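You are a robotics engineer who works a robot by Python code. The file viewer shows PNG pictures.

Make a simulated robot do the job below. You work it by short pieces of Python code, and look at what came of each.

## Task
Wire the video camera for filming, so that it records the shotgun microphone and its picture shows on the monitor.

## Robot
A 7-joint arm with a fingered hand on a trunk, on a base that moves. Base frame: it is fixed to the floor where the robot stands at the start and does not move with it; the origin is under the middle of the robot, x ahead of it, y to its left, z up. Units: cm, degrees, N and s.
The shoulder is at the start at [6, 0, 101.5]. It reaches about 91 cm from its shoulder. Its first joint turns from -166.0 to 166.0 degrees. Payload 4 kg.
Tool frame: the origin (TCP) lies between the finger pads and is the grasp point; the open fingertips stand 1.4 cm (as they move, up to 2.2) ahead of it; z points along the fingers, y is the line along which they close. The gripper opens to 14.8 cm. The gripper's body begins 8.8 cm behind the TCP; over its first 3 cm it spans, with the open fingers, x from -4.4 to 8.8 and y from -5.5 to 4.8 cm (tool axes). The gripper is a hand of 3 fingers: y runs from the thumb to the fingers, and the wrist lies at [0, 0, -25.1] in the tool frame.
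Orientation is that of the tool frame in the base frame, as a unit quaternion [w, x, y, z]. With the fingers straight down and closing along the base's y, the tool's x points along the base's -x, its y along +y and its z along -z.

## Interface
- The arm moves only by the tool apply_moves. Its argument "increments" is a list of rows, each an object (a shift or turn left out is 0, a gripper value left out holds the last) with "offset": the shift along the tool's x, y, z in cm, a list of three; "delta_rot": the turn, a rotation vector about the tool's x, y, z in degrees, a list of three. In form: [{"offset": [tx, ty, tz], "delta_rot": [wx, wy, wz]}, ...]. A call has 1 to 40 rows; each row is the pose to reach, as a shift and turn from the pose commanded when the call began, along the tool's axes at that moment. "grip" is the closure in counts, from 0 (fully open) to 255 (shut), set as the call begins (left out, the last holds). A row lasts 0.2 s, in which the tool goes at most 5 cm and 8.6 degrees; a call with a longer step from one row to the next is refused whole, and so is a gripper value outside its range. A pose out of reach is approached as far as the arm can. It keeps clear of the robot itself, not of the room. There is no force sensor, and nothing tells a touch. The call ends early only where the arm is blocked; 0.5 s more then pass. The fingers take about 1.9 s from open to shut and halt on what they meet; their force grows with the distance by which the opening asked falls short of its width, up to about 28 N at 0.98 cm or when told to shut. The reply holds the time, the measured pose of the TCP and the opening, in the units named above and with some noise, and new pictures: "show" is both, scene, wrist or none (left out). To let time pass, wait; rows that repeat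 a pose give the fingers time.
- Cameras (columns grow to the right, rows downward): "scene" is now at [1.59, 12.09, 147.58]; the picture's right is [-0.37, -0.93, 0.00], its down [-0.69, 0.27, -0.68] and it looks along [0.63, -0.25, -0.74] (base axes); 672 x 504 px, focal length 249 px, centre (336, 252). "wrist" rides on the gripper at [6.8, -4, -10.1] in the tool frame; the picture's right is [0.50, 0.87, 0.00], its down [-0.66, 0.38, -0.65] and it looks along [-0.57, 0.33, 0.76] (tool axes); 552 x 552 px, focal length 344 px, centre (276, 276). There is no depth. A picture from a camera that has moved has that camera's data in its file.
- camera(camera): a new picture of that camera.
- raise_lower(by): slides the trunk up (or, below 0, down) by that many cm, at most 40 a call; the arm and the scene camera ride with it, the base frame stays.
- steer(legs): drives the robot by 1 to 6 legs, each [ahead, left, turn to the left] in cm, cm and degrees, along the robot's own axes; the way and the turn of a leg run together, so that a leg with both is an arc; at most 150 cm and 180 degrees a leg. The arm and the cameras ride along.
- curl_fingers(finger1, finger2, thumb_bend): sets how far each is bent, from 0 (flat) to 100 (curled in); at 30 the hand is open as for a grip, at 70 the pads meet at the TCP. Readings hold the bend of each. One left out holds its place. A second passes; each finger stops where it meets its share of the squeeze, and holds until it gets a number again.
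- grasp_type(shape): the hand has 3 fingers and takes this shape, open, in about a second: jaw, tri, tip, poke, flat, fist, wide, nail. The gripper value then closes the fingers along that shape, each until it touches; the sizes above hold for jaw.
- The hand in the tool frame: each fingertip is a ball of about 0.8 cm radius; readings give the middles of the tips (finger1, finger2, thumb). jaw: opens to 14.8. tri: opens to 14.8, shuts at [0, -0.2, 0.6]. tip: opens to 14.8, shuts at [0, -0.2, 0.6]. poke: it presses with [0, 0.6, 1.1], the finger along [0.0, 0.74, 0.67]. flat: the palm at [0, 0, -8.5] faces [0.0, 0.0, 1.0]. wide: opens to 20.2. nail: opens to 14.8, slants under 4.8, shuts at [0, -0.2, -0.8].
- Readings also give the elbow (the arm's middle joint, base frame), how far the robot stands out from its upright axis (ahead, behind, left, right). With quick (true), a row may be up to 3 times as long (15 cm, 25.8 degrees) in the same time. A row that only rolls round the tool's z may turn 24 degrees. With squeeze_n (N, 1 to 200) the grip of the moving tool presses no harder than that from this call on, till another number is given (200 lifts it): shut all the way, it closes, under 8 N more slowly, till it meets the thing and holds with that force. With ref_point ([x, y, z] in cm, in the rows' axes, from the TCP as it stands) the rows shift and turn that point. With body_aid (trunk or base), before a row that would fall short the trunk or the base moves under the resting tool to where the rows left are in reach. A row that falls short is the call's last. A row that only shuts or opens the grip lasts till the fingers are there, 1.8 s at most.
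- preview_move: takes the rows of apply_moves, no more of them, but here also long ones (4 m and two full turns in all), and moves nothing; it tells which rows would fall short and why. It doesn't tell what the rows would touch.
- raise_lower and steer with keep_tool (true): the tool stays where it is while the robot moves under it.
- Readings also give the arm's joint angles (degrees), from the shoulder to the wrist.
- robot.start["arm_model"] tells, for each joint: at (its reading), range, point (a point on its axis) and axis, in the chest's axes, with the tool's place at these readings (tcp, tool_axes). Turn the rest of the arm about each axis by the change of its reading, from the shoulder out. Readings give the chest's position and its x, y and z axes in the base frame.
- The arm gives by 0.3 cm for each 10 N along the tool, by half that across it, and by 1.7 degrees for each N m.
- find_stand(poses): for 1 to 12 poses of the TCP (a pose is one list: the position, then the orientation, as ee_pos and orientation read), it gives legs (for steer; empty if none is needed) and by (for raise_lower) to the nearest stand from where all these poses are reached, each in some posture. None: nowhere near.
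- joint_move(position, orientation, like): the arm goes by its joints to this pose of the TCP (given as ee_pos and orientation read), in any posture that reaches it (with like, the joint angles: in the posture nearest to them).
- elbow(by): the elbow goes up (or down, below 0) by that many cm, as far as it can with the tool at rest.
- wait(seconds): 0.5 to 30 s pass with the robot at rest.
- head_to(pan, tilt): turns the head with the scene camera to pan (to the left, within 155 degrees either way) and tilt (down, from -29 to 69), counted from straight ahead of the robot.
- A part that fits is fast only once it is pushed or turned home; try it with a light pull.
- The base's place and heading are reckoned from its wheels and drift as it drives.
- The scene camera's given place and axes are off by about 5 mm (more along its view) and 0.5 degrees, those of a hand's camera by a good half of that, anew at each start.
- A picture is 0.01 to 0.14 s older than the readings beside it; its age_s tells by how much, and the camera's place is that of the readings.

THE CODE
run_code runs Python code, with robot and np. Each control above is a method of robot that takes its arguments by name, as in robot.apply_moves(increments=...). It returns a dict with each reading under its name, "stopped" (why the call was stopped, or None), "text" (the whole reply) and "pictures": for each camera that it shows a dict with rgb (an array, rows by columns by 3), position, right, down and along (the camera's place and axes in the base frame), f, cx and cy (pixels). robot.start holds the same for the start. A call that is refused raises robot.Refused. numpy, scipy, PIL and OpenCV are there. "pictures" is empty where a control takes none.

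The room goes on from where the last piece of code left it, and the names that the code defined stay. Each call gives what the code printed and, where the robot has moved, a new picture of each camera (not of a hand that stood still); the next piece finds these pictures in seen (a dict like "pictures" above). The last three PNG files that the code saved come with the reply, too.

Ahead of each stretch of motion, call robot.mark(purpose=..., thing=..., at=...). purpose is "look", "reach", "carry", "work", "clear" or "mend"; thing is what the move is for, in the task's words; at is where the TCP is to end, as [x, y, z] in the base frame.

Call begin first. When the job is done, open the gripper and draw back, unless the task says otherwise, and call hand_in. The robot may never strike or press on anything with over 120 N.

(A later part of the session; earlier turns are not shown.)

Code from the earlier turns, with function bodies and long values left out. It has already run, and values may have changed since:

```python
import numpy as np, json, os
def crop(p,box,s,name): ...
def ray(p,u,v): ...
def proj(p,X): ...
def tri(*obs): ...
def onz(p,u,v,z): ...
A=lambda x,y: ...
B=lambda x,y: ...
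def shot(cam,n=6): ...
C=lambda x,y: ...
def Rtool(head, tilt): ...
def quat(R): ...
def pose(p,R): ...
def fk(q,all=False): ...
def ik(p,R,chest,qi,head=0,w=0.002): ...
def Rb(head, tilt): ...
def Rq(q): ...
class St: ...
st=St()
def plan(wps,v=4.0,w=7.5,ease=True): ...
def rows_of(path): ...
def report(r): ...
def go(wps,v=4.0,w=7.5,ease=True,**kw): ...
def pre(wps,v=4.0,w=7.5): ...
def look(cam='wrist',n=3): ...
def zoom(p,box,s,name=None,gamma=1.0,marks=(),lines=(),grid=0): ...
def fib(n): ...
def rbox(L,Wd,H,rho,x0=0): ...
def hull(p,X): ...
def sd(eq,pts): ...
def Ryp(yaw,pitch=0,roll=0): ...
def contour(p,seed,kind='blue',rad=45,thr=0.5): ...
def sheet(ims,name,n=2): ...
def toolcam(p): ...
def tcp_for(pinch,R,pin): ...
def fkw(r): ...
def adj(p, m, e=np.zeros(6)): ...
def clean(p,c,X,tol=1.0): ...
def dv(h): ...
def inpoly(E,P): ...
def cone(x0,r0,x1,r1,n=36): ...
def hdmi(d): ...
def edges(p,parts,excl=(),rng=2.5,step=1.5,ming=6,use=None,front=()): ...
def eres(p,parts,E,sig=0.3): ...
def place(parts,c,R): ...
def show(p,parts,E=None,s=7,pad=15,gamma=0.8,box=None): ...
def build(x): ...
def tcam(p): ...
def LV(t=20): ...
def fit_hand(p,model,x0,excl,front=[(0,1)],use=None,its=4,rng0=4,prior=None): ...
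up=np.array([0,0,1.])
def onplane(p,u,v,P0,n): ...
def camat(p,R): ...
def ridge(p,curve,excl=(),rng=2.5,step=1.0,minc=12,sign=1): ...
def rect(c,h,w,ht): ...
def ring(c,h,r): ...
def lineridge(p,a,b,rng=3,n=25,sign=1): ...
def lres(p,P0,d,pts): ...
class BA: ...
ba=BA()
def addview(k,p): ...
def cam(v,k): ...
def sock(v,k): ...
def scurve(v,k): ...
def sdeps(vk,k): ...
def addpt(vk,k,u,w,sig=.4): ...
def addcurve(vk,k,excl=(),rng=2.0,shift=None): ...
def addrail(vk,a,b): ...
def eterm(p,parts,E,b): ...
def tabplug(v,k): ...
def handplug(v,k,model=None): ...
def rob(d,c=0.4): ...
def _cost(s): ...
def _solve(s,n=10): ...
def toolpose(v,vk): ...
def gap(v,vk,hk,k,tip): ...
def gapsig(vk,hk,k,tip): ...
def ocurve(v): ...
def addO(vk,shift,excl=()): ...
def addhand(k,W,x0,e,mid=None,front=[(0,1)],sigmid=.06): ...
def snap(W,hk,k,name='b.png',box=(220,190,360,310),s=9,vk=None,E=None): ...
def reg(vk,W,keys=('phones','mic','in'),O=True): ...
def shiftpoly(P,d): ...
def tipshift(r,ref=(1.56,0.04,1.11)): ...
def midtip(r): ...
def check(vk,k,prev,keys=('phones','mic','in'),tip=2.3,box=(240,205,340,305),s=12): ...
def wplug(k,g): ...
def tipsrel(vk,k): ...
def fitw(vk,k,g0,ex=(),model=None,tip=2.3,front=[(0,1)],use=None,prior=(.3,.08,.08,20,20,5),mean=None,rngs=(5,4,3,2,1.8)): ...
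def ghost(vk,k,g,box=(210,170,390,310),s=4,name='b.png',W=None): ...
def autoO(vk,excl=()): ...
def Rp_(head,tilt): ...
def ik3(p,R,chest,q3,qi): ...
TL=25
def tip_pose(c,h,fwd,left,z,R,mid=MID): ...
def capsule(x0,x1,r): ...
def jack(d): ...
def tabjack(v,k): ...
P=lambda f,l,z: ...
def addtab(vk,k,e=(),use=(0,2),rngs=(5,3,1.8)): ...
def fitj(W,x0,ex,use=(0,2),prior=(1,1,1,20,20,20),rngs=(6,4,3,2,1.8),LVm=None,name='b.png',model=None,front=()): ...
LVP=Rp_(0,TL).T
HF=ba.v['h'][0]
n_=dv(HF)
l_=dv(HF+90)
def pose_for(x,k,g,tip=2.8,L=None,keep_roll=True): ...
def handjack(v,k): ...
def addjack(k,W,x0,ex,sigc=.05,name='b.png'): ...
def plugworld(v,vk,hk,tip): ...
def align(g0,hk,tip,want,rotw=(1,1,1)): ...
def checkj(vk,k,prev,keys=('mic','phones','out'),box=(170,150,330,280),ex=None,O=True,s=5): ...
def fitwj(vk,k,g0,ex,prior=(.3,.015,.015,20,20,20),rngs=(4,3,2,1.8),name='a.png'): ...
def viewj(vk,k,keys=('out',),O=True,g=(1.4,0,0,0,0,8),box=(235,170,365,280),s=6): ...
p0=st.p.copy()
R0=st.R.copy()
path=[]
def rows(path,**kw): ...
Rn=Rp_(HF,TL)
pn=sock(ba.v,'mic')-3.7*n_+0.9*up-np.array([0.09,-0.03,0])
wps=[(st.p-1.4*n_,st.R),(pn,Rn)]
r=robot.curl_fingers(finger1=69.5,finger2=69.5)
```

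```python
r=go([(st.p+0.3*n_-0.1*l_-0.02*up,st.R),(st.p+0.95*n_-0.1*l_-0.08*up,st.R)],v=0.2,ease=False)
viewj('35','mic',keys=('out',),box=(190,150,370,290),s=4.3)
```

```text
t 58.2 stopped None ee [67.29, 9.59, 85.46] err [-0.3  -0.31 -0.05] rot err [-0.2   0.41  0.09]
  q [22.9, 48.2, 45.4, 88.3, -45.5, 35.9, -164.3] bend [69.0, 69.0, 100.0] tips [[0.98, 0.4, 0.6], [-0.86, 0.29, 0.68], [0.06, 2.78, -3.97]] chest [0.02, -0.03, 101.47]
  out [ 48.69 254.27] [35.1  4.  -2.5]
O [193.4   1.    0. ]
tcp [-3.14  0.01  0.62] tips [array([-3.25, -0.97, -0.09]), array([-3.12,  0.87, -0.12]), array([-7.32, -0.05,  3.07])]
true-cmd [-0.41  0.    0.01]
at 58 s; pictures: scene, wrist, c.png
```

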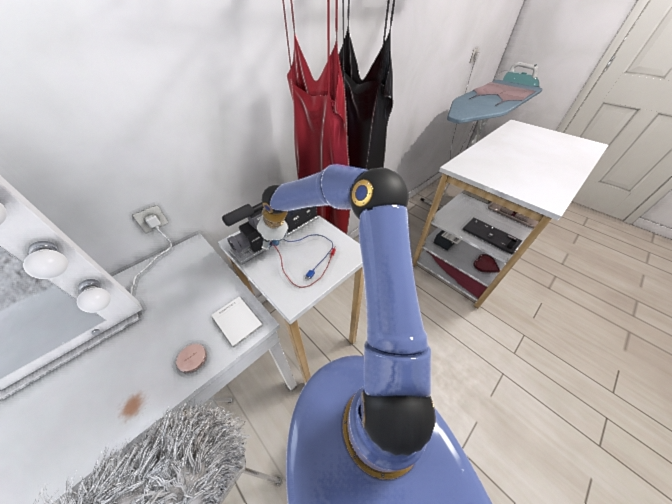

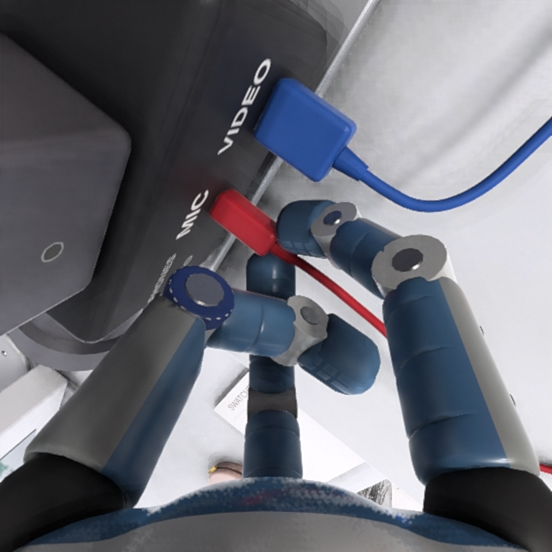

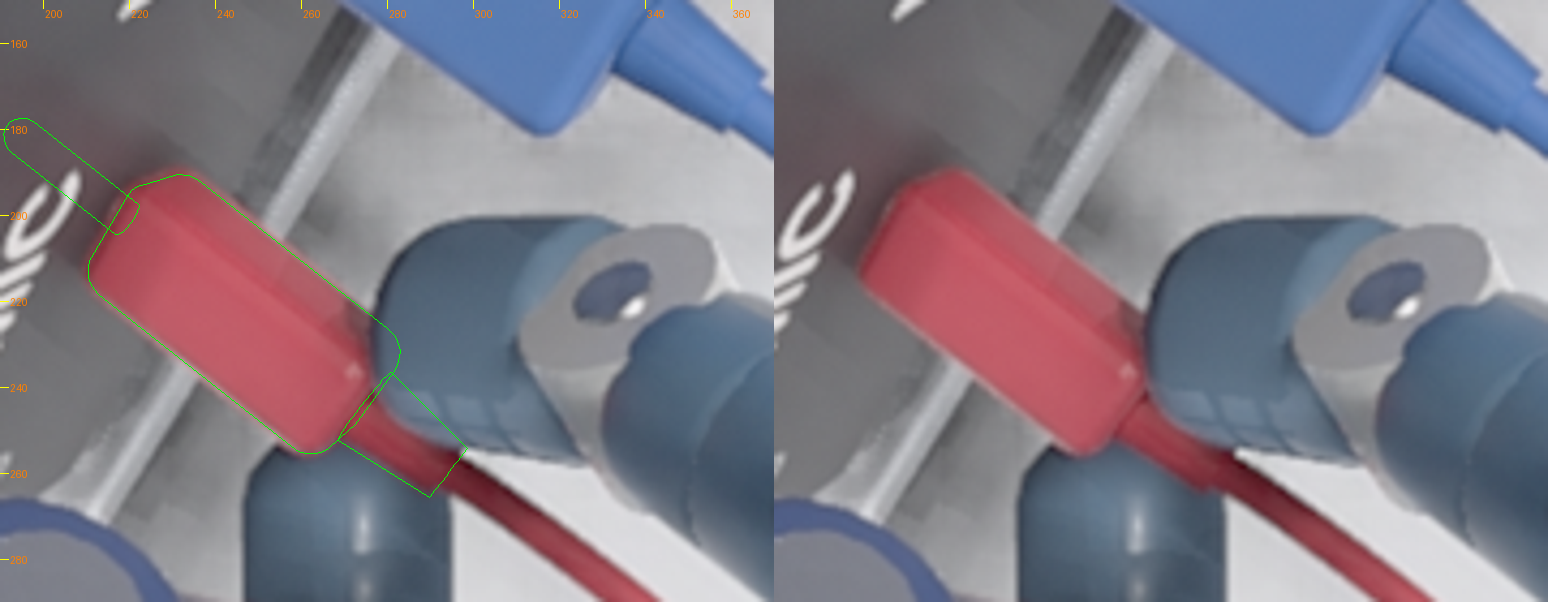

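```python
r=go([(st.p-0.75*n_+0.05*up,st.R)],v=0.3,ease=False)
robot.mark(purpose='clear',thing='microphone cable plug',at=[float(a) for a in st.p-2*n_+6*up])
r=robot.curl_fingers(finger1=59,finger2=59);report(r)
viewj('36','mic',keys=('out',),box=(190,150,370,290),s=4.3)
S36=look('scene');crop(S36,(250,200,370,310),9,'a.png')
print(onz(S36,311,274,80.8),onz(S36,321,263.5,80.5),onz(S36,332,253,80.8))
pin=sock(ba.v,'in')
for ch in([0,0,101.4],[0,0,113],[8,-12,101.4],[8,-18,101.4],[10,-18,108]):
  for tilt in(25,32):
    q=np.array([0,45,0,70,0,40,-200]);o=[]
    for q3 in(20,40,55,70):
        q,e=ik3(pin-1.5*n_+1.2*up,Rp_(HF,tilt),np.array(ch),q3,q);o.append((q3,round(q[6]),round(q[5])))
    print(ch,tilt,o)
```

```text
t 59.3 stopped None ee [66.73, 9.39, 85.37] err [-0.17 -0.23 -0.19] rot err [-0.17  0.26  0.08]
  q [23.6, 47.4, 45.4, 90.0, -45.6, 34.9, -163.9] bend [70.0, 70.0, 100.0] tips [[1.01, -0.1, 0.55], [-0.88, -0.16, 0.52], [0.06, 2.78, -3.97]] chest [0.01, -0.01, 101.45]
t 60.4 stopped None ee [66.99, 9.52, 85.67] err [ 0.09 -0.1   0.11] rot err [-0.06  0.02  0.18]
  q [23.6, 47.4, 45.5, 89.8, -45.6, 34.8, -163.9] bend [59.0, 59.0, 100.0] tips [[2.48, 1.35, 0.57], [-2.46, 1.4, 0.54], [0.07, 2.8, -3.82]] chest [0.01, 0.0, 101.45]
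  out [ 45.39 242.88] [38.7  3.5 -1.5]
O [208.7   1.   -0.5]
tcp [-3.4  -0.01  0.77] tips [array([-4.38, -2.49, -0.31]), array([-4.45,  2.45, -0.32]), array([-7.55, -0.08,  3.05])]
true-cmd [ 0.08 -0.02  0.1 ]
[52.23  1.   80.8 ] [55.57 -3.72 80.5 ] [58.52 -8.98 80.8 ]
[0, 0, 101.4] 25 [(20, -212, 47), (40, -201, 49), (55, -194, 53), (70, -188, 59)]
[0, 0, 101.4] 32 [(20, -220, 35), (40, -204, 37), (55, -193, 41), (70, -185, 48)]
[0, 0, 113] 25 [(20, -214, 36), (40, -199, 39), (55, -191, 45), (70, -186, 52)]
[0, 0, 113] 32 [(20, -224, 25), (40, -201, 28), (55, -189, 34), (70, -183, 42)]
[8, -12, 101.4] 25 [(20, -197, 29), (40, -178, 33), (55, -167, 40), (70, -159, 50)]
[8, -12, 101.4] 32 [(20, -206, 18), (40, -175, 22), (55, -160, 29), (70, -152, 40)]
[8, -18, 101.4] 25 [(20, -186, 29), (40, -168, 34), (55, -158, 41), (70, -151, 51)]
[8, -18, 101.4] 32 [(20, -189, 17), (40, -161, 23), (55, -149, 31), (70, -143, 43)]
[10, -18, 108] 25 [(20, -179, 19), (40, -155, 27), (55, -146, 36), (70, -142, 49)]
[10, -18, 108] 32 [(20, -173, 7), (40, -136, 18), (55, -132, 29), (70, -133, 43)]
at 60 s; pictures: scene, wrist, c.png, a.png
```

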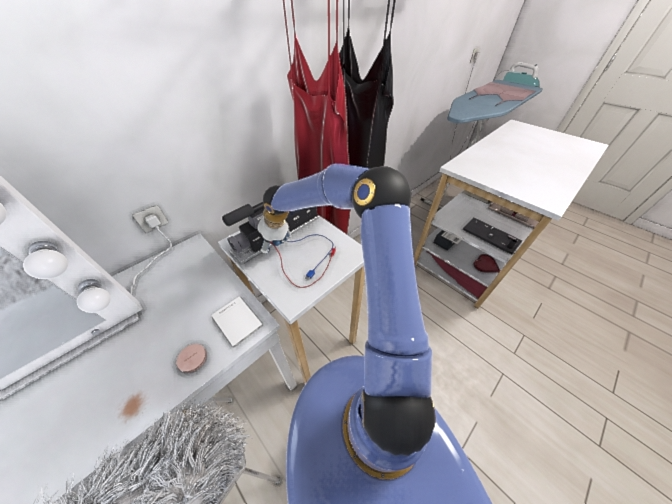

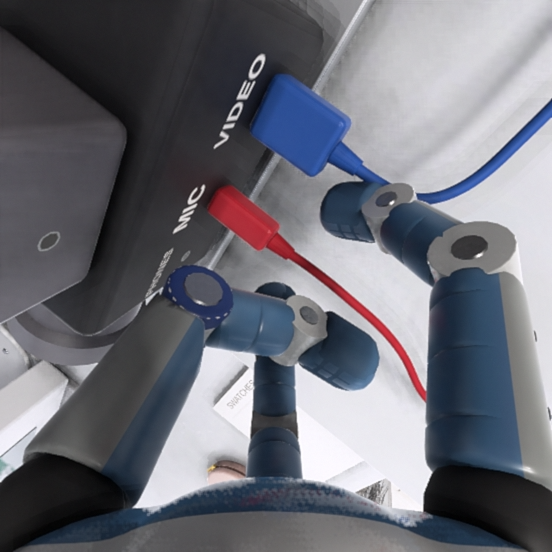

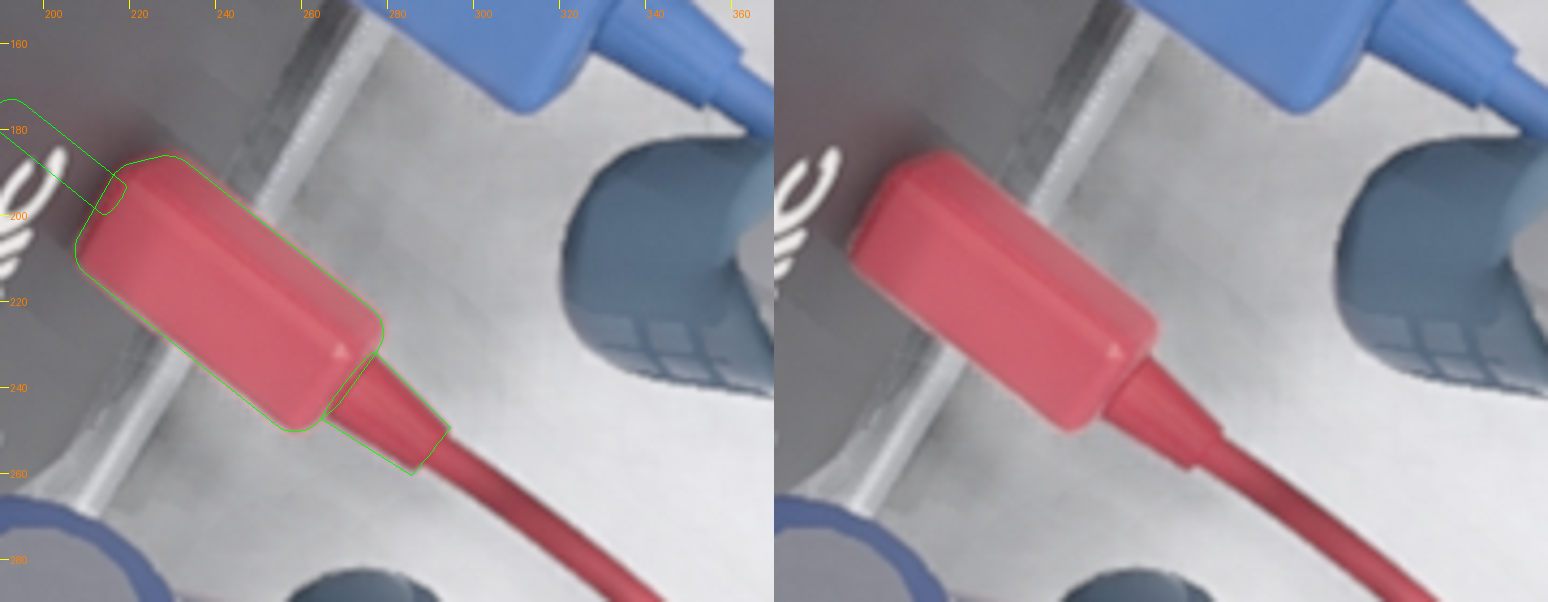

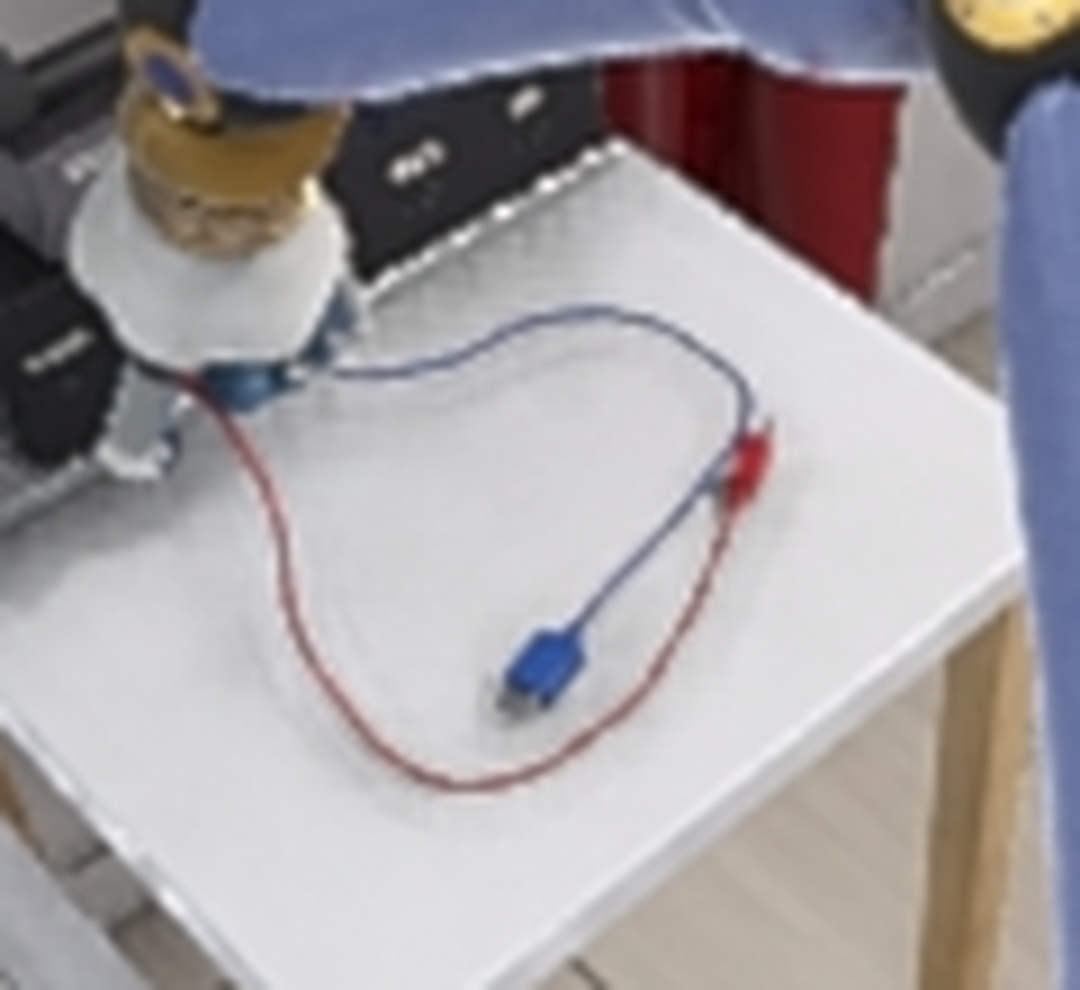

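```python
ba.solve(4);ba.rep(['m','h','video','mic','phones','in','mout','out','O','zt','r1','eb'])
OLD=ba
r=go([(st.p-0.8*n_+3.5*up,st.R),(np.array([52.0,5.0,92]),Rp_(-25,TL))],v=3.5)
robot.mark(purpose='reach',thing='other microphone cable plug',at=[58.3,-9.9,82])
r=robot.steer(legs=[[7,-14,0]]);print(r['text'])
```

```text
m [ 0.03  0.09 -0.32 -0.11 -0.06 -0.21] +- [0.03 0.04 0.05 0.07 0.08 0.1 ]
h [21.95] +- [0.13]
video [71.63  7.2  84.89] +- [0.04 0.02 0.06]
mic [4.01 0.01] +- [0.01 0.01]
phones [7.52 0.  ] +- [0.02 0.01]
in [-15.58  -0.62  -0.01] +- [0.05 0.03 0.04]
mout [-9.56] +- [0.04]
out [3.64 6.96 0.58] +- [0.02 0.02 0.01]
O [-1.08  1.9 ] +- [0.01 0.01]
zt [80.17] +- [0.07]
r1 [ 58.52 -10.09 -32.65   0.28   1.18] +- [0.05 0.05 0.18 0.84 0.66]
eb [-0.13] +- [0.07]
t 62.7 stopped None ee [52.01, 4.98, 91.93] err [ 0.01 -0.02 -0.07] rot err [ 0.01 -0.03 -0.35]
  q [13.7, 14.9, 31.8, 118.9, -42.9, 36.4, -106.2] bend [59.0, 59.0, 100.0] tips [[2.59, 1.34, 0.64], [-2.46, 1.4, 0.54], [0.07, 2.8, -3.82]] chest [0.02, 0.01, 101.45]
time: 63.9
ee_pos: [59.18, -9.31, 91.89]
orientation: [0.116, -0.523, 0.825, -0.179]
gripper_width: 3.73
shape: fingers
bend: [59.0, 59.0, 100.0]
fingertips: [[2.59, 1.34, 0.64], [-2.46, 1.4, 0.54], [0.07, 2.8, -3.82]]
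joint angles: [13.9, 14.9, 31.9, 118.8, -42.6, 36.5, -106.7]
elbow: [24.78, -15.1, 133.29]
trunk travel left (down, up): [-45.0, 14.0]
robot x, y, heading: [7.04, -13.92, 0.1]
stands out: [54.3, 34.7, 31.1, 30.1]
chest position: [7.12, -14.3, 101.39]
chest axes: [[1.0, 0.0001, -0.0013], [-0.0001, 1.0, 0.0012], [0.0013, -0.0012, 1.0]]
head pan, tilt: [-21.7, 47.6]
at 64 s; pictures: scene, wrist
```

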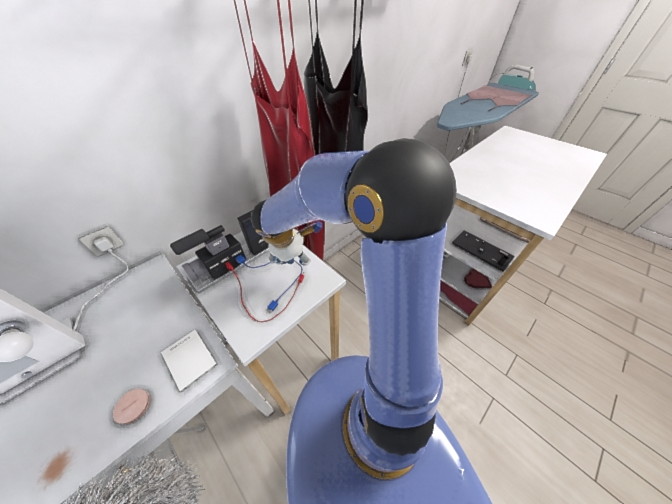

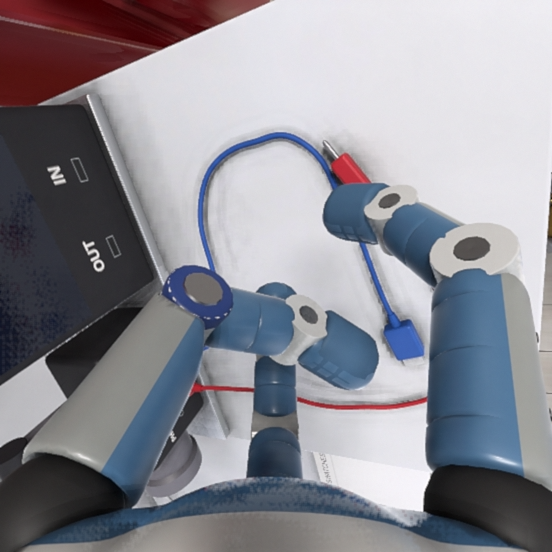

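```python
st.r=r;st.p=np.array([59.16,-9.3,91.95]);st.R=Ryp(0.15)@st.R
ba=BA();VW={}
for k,sg in {'m':None,'mic':None,'phones':None,'in':None,'mout':None,'out':None,'O':None,'Or':None,'rs':None,'rr':None,'D':None,'J':None,'eb':None}.items(): ba.par(k,OLD.v[k],np.maximum(OLD.sig(k),0.005))
ba.par('h',OLD.v['h'],0.5);ba.par('video',OLD.v['video'],[.6,.6,.1]);ba.par('zt',OLD.v['zt'],.1);dz=OLD.v['video'][2]-OLD.v['zt'][0]
ba.terms.append(('dz',['video','zt'],lambda v:np.array([(v['video'][2]-v['zt'][0]-dz)/.06])))
ba.par('r1',OLD.v['r1']*[1,1,1,0,0],[1,1,5,1,1])
W37=look();reg('37',W37,('in','mout'));ba.solve(4);ba.rep(['h','video','e37'])
V=cam(ba.v,'37');a=onz(V,409,359,80.8);b=onz(V,397,322,80.8);print(a,b)
ba.par('b1',np.r_[((a+b)/2)[:2],np.degrees(np.arctan2(*(a-b)[1::-1])),0],[3,3,10,1])
def addtabb(vk,k,e=(),use=(0,2),rngs=(5,3,1.8)):
    for rng in rngs:
        ba.terms=[t for t in ba.terms if t[0]!=f'j{k}{vk}']
        E=edges(cam(ba.v,vk),tabplug(ba.v,k),e,rng=rng,use=use,front=[(0,1)])
        ba.terms.append((f'j{k}{vk}',['m','e'+vk,'D','eb',k,'zt'],lambda v,E=E:eterm(cam(v,vk),tabplug(v,k),E,v['eb'][0])))
        ba.solve(3)
    return E
Eb=addtabb('37','b1');E1=addtab('37','r1',[[(320,180),(400,180),(400,230),(320,230)]],use=(0,))
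ba.rep(['h','video','zt','r1','b1']);V=cam(ba.v,'37')
sheet([show(V,tabjack(ba.v,'r1'),E1,s=7),show(V,tabplug(ba.v,'b1'),Eb,s=7)],'a.png')
print('true-cmd',toolpose(ba.v,'37')[0]-st.p)
h1=ba.v['r1'][2];print('blue cable in r1 frame',np.array([Ryp(h1).T@(onz(V,*q,80.4)-np.r_[ba.v['r1'][:2],80.4]) for q in[(290,137),(312,150),(325,167),(332,183),(363,248),(372,275),(385,305)]])[:,:2].T)
```

```text
in [ 79.84 171.77] [46.4  0.  -1.5]
  mout [113.44 248.  ] [45.6  0.  -1.5]
h [21.97] +- [0.23]
video [71.66  7.09 84.88] +- [0.17 0.14 0.07]
e37 [-0.01  0.01 -0.02 -0.01 -0.01 -0.  ] +- [0.1  0.1  0.09 0.12 0.12 0.11]
[51.17  2.03 80.8 ] [52.9  -0.82 80.8 ]
h [21.93] +- [0.23]
video [71.68  7.12 84.88] +- [0.16 0.14 0.07]
zt [80.15] +- [0.07]
r1 [ 58.5  -10.21 -37.44  -0.02  -0.75] +- [0.12 0.12 0.43 0.89 0.87]
b1 [ 51.98   0.57 129.23   0.07] +- [0.12 0.13 0.4  0.76]
true-cmd [-0.08  0.03  0.04]
blue cable in r1 frame [[ 4.51  2.92  1.55  0.47 -4.31 -6.3  -8.76]
 [ 1.55  0.99  1.04  1.36  2.59  3.37  4.1 ]]
at 64 s; pictures: a.png
```

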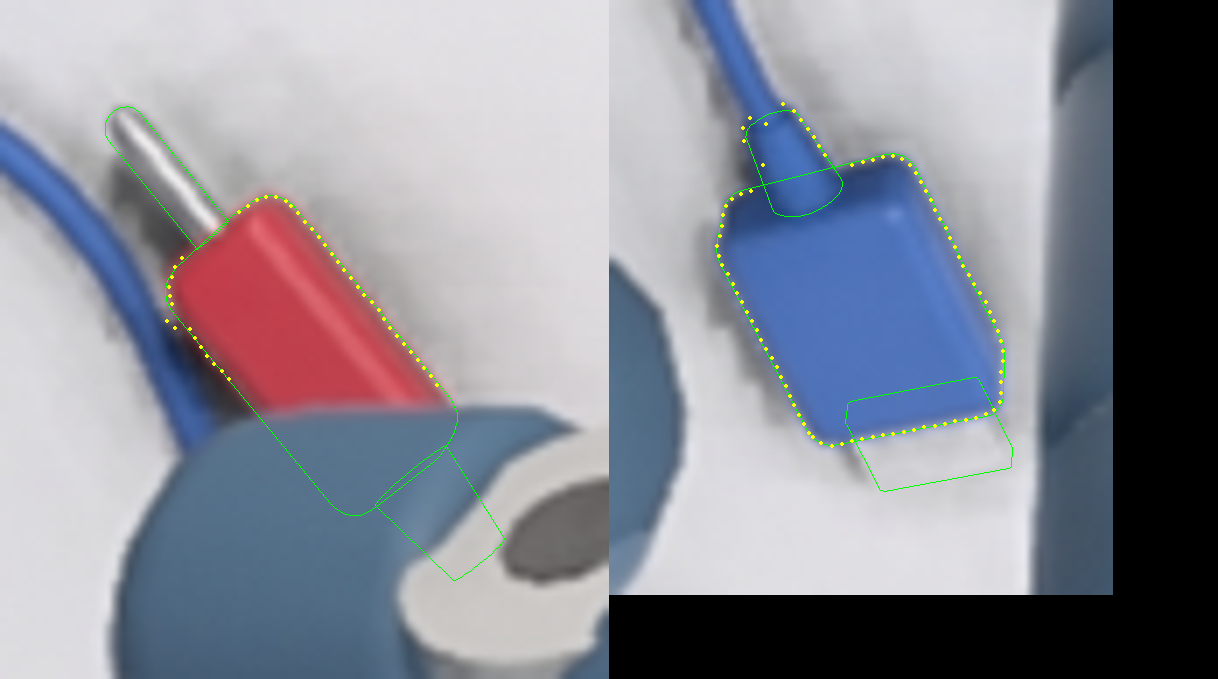

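```python
HF=ba.v['h'][0];n_=dv(HF);l_=dv(HF+90);ZT=ba.v['zt'][0]
r=robot.curl_fingers(finger1=62,finger2=62);report(r)
off=toolpose(ba.v,'37')[0]-st.p
hr=ba.v['r1'][2];c1=np.r_[ba.v['r1'][:2],0];Rg=Rp_(hr,TL);MID=midtip(st.r)
p=tip_pose(c1,hr,-1.0,0,ZT+1.6,Rg,MID)-off
r=go([(p+[0,0,3],Rg),(p,Rg)],v=2.5)
W38=look();reg('38',W38,('in',));E1=addtab('38','r1',[[(300,180),(400,180),(400,260),(312,240),(300,220)]],use=(0,));ba.rep(['r1','zt'])
p_,R_=toolpose(ba.v,'38');print('true-cmd',p_-st.p,'tips',[Ryp(ba.v['r1'][2]).T@(p_+R_@t-np.r_[ba.v['r1'][:2],ba.v['zt']]) for t in np.array(st.r['fingertips'])])
show(cam(ba.v,'38'),tabjack(ba.v,'r1'),E1,s=6,pad=45).save('a.png')
```

```text
t 65.0 stopped None ee [59.05, -9.32, 91.95] err [-0.11 -0.02  0.  ] rot err [ 0.07  0.04 -0.33]
  q [13.8, 14.9, 31.9, 118.8, -42.7, 36.5, -106.5] bend [62.0, 62.0, 99.0] tips [[1.99, 1.23, 0.6], [-2.07, 1.09, 0.61], [0.07, 2.8, -3.82]] chest [6.98, -14.09, 101.5]
t 66.4 stopped None ee [58.21, -10.23, 82.86] err [-0.19 -0.09  0.1 ] rot err [ 0.19  0.16 -0.15]
  q [2.1, 26.1, 20.8, 121.8, -61.1, 33.0, -74.2] bend [62.0, 62.0, 99.0] tips [[1.99, 1.23, 0.6], [-2.07, 1.09, 0.61], [0.07, 2.8, -3.82]] chest [6.98, -14.09, 101.5]
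  in [-35.06 284.09] [ 0. -9. -9.]
r1 [ 58.55 -10.2  -37.42   0.59  -0.67] +- [0.08 0.09 0.38 0.71 0.85]
zt [80.15] +- [0.06]
true-cmd [-0.26  0.12  0.08] tips [array([-1.3 , -2.1 ,  1.62]), array([-1.15,  1.96,  1.68]), array([-4.57, -0.17,  4.98])]
at 66 s; pictures: scene, wrist, a.png
```

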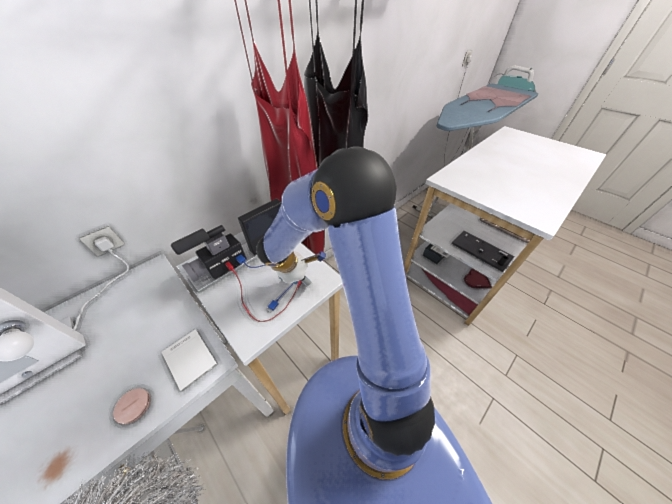

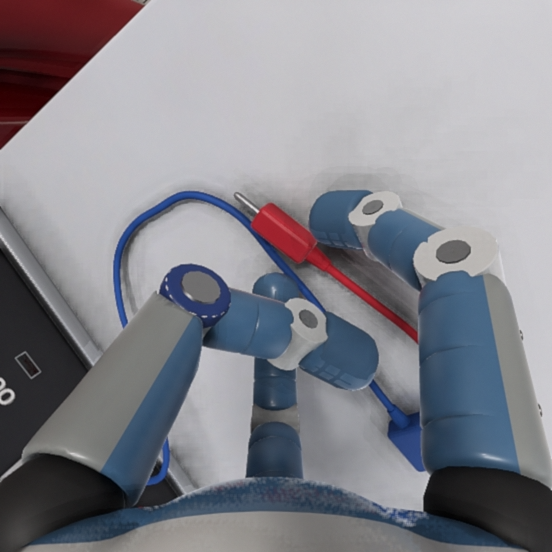

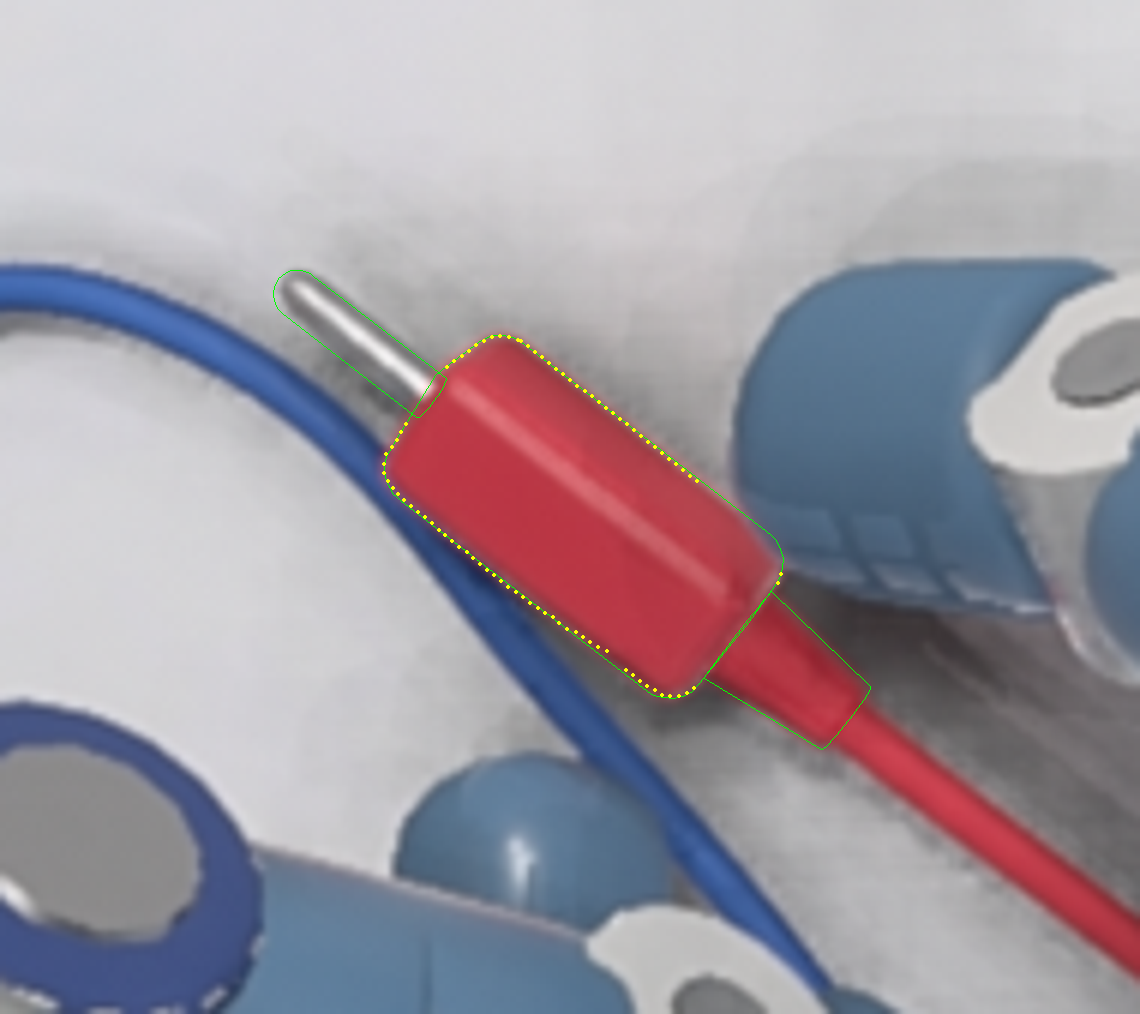

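```python
f_,s_=dv(hr),dv(hr+90);p0=st.p.copy()
r=go([(p0+0.6*s_+0.15*f_-0.2*up,Rg),(p0+0.6*s_+0.2*f_-0.72*up,Rg),(p0+0.07*s_+0.2*f_-0.74*up,Rg)],v=0.6,ease=False)
r=robot.curl_fingers(finger1=69,finger2=69);report(r)
_=shot('wrist',2);W39=look()
zoom(W39,(170,130,400,320),5,'a.png',gamma=.9,grid=20)
```

```text
t 67.2 stopped None ee [58.44, -10.05, 82.14] err [-0.16  0.16  0.12] rot err [ 0.19  0.16 -0.15]
  q [1.5, 27.4, 20.1, 121.4, -62.5, 32.5, -72.9] bend [62.0, 62.0, 100.0] tips [[1.99, 1.23, 0.6], [-2.07, 1.09, 0.61], [0.07, 2.8, -3.82]] chest [6.97, -14.09, 101.5]
t 68.5 stopped None ee [58.45, -10.06, 82.15] err [-0.15  0.15  0.13] rot err [ 0.19  0.16 -0.15]
  q [1.5, 27.4, 20.1, 121.3, -62.4, 32.5, -73.0] bend [68.0, 68.0, 100.0] tips [[1.12, 0.37, 0.73], [-1.17, 0.41, 0.72], [0.07, 2.8, -3.82]] chest [6.98, -14.09, 101.5]
at 69 s; pictures: scene, wrist, a.png
```

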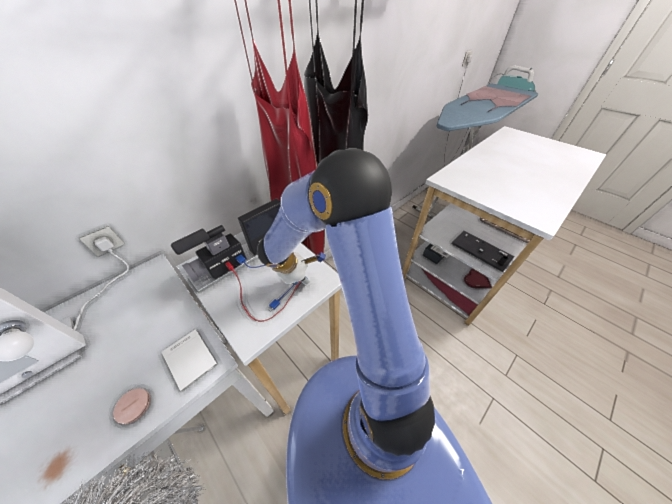

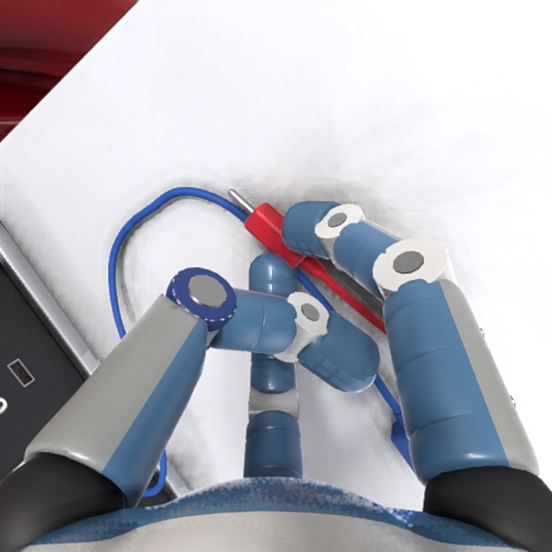

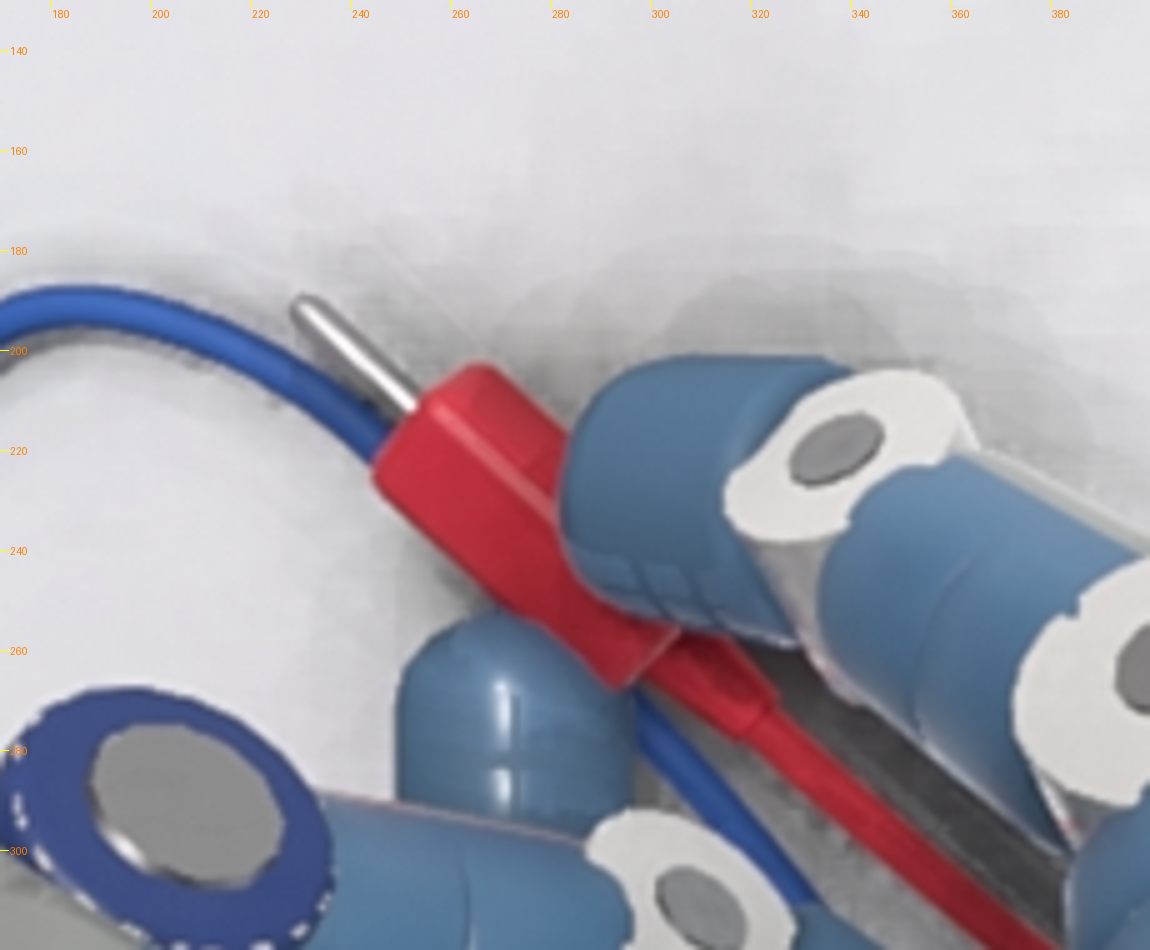

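```python
robot.mark(purpose='carry',thing='other microphone cable plug',at=[float(a) for a in sock(ba.v,'out')-4.3*n_+1.3*up])
r=go([(st.p+1.2*up,st.R),(st.p+5*up+[-0.6,0.6,0],st.R)],v=1.5)
_=shot('wrist',1);W40=look()
exk=[[(278,195),(278,238),(285,251),(300,259),(335,263),(400,300),(400,195)],[(247,268),(262,249),(280,250),(296,266),(296,290),(247,290)]]
xj,E=fitj(W40,np.array([0,-0.1,1.2,-2,0,0]),exk)
tp=np.array(st.r['fingertips'][:2]);print('tips in plug frame',((LVP@Ryp(*xj[3:])).T@(tp-xj[:3]).T).T)
```

```text
t 70.1 stopped None ee [57.98, -9.68, 86.9] err [-0.02 -0.07 -0.12] rot err [ 0.19  0.16 -0.15]
  q [4.9, 20.9, 24.9, 120.5, -52.4, 37.2, -82.9] bend [67.0, 66.0, 100.0] tips [[1.0, 0.59, 0.78], [-1.17, 0.72, 0.82], [0.0, 2.8, -3.93]] chest [6.99, -14.09, 101.5]
in hand [-0.06  0.26  1.56 -4.28  3.04 -1.44] +- [0.02 0.01 0.03 1.12 1.98 2.22]
tips in plug frame [[-0.52 -1.12  0.56]
 [-0.79  1.04  0.54]]
at 70 s; pictures: scene, wrist, b.png
```

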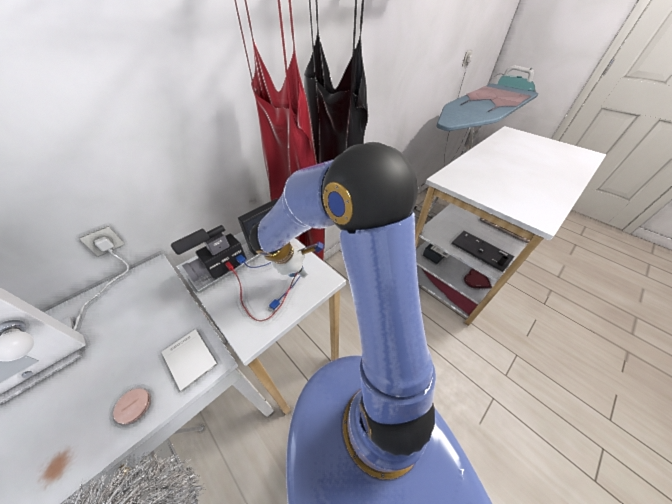

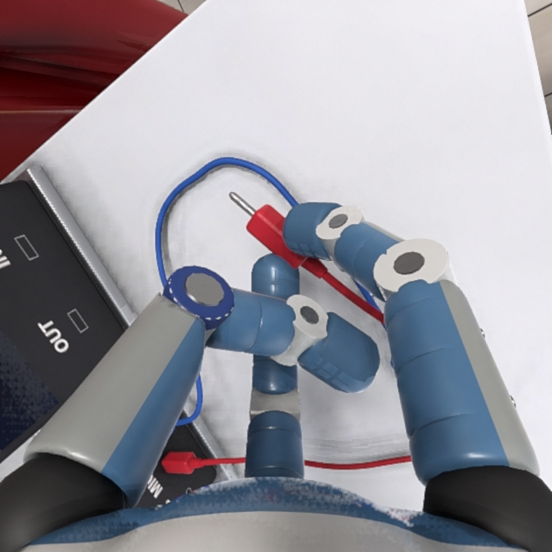

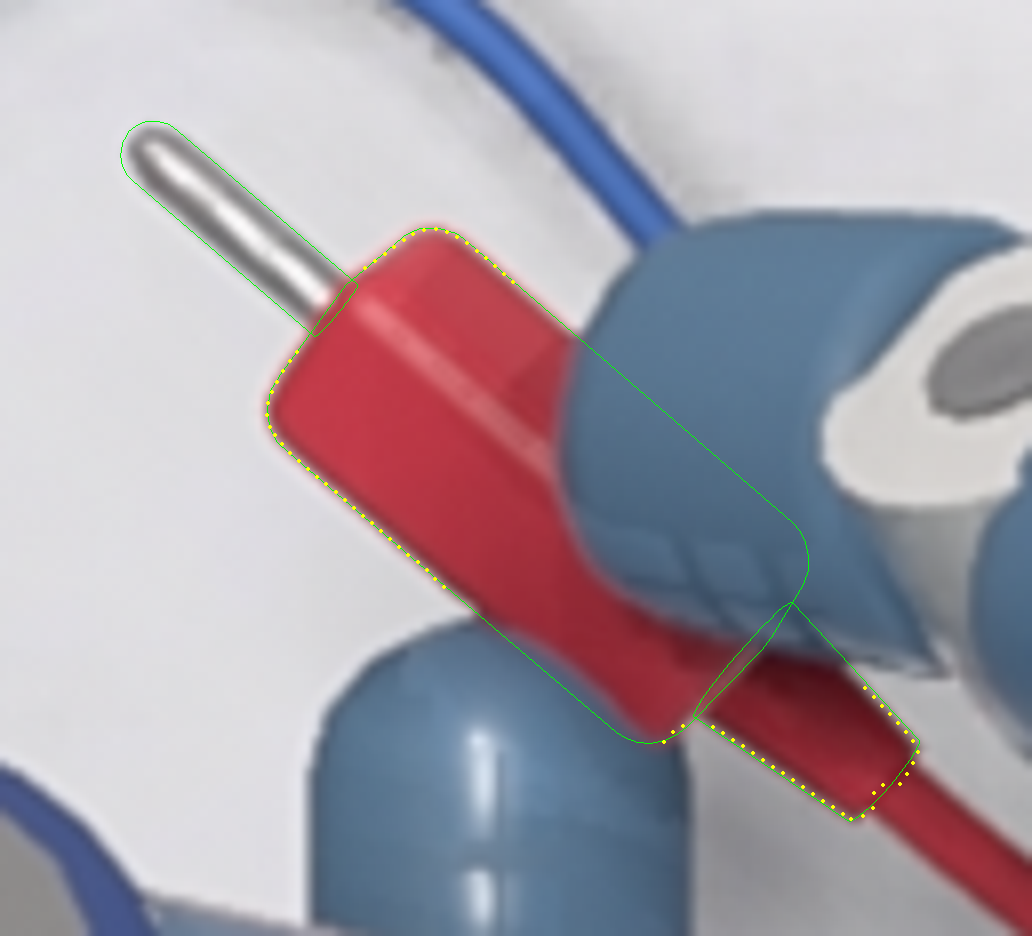

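```python
p2,R2=pose_for(xj,'out',[-6.5,-2,5,-8,0]);p3,R3=pose_for(xj,'out',[-3.5,0,1.2,0,0]);p4,R4=pose_for(xj,'out',[-1.8,0,0.1,0,0])
wps=[(np.array([56.5,-4.5,95]),Rp_(-20,TL)),(np.array([58,2,99.5]),Rp_(-2,TL)),(p2,R2),(p3,R3),(p4,R4)];print(p2,p3,p4)
pre(wps,v=3)
r=go(wps,v=3)
_=shot('wrist',1);W41=look();S41=look('scene')
zoom(W41,(60,60,400,320),3.8,'a.png',gamma=.7,grid=20);crop(S41,(170,200,340,340),7,'b.png')
```

```text
[62.6   5.6  98.37] [64.78  8.16 94.57] [66.36  8.8  93.47]
every row is in reach
fingertips at the last pose, as now bent (base frame): [[66.5, 7.8, 92.6], [65.5, 9.7, 92.5], [62.7, 7.0, 96.1]]
t 72.9 stopped None ee [66.5, 8.75, 93.19] err [ 0.14 -0.05 -0.28] rot err [ 0.13  0.11 -0.25]
  q [7.8, 34.4, 43.2, 92.1, -33.7, 42.9, -159.1] bend [67.0, 66.0, 100.0] tips [[1.0, 0.59, 0.78], [-1.17, 0.72, 0.82], [0.0, 2.8, -3.93]] chest [6.96, -14.09, 101.5]
at 73 s; pictures: scene, wrist, a.png, b.png
```

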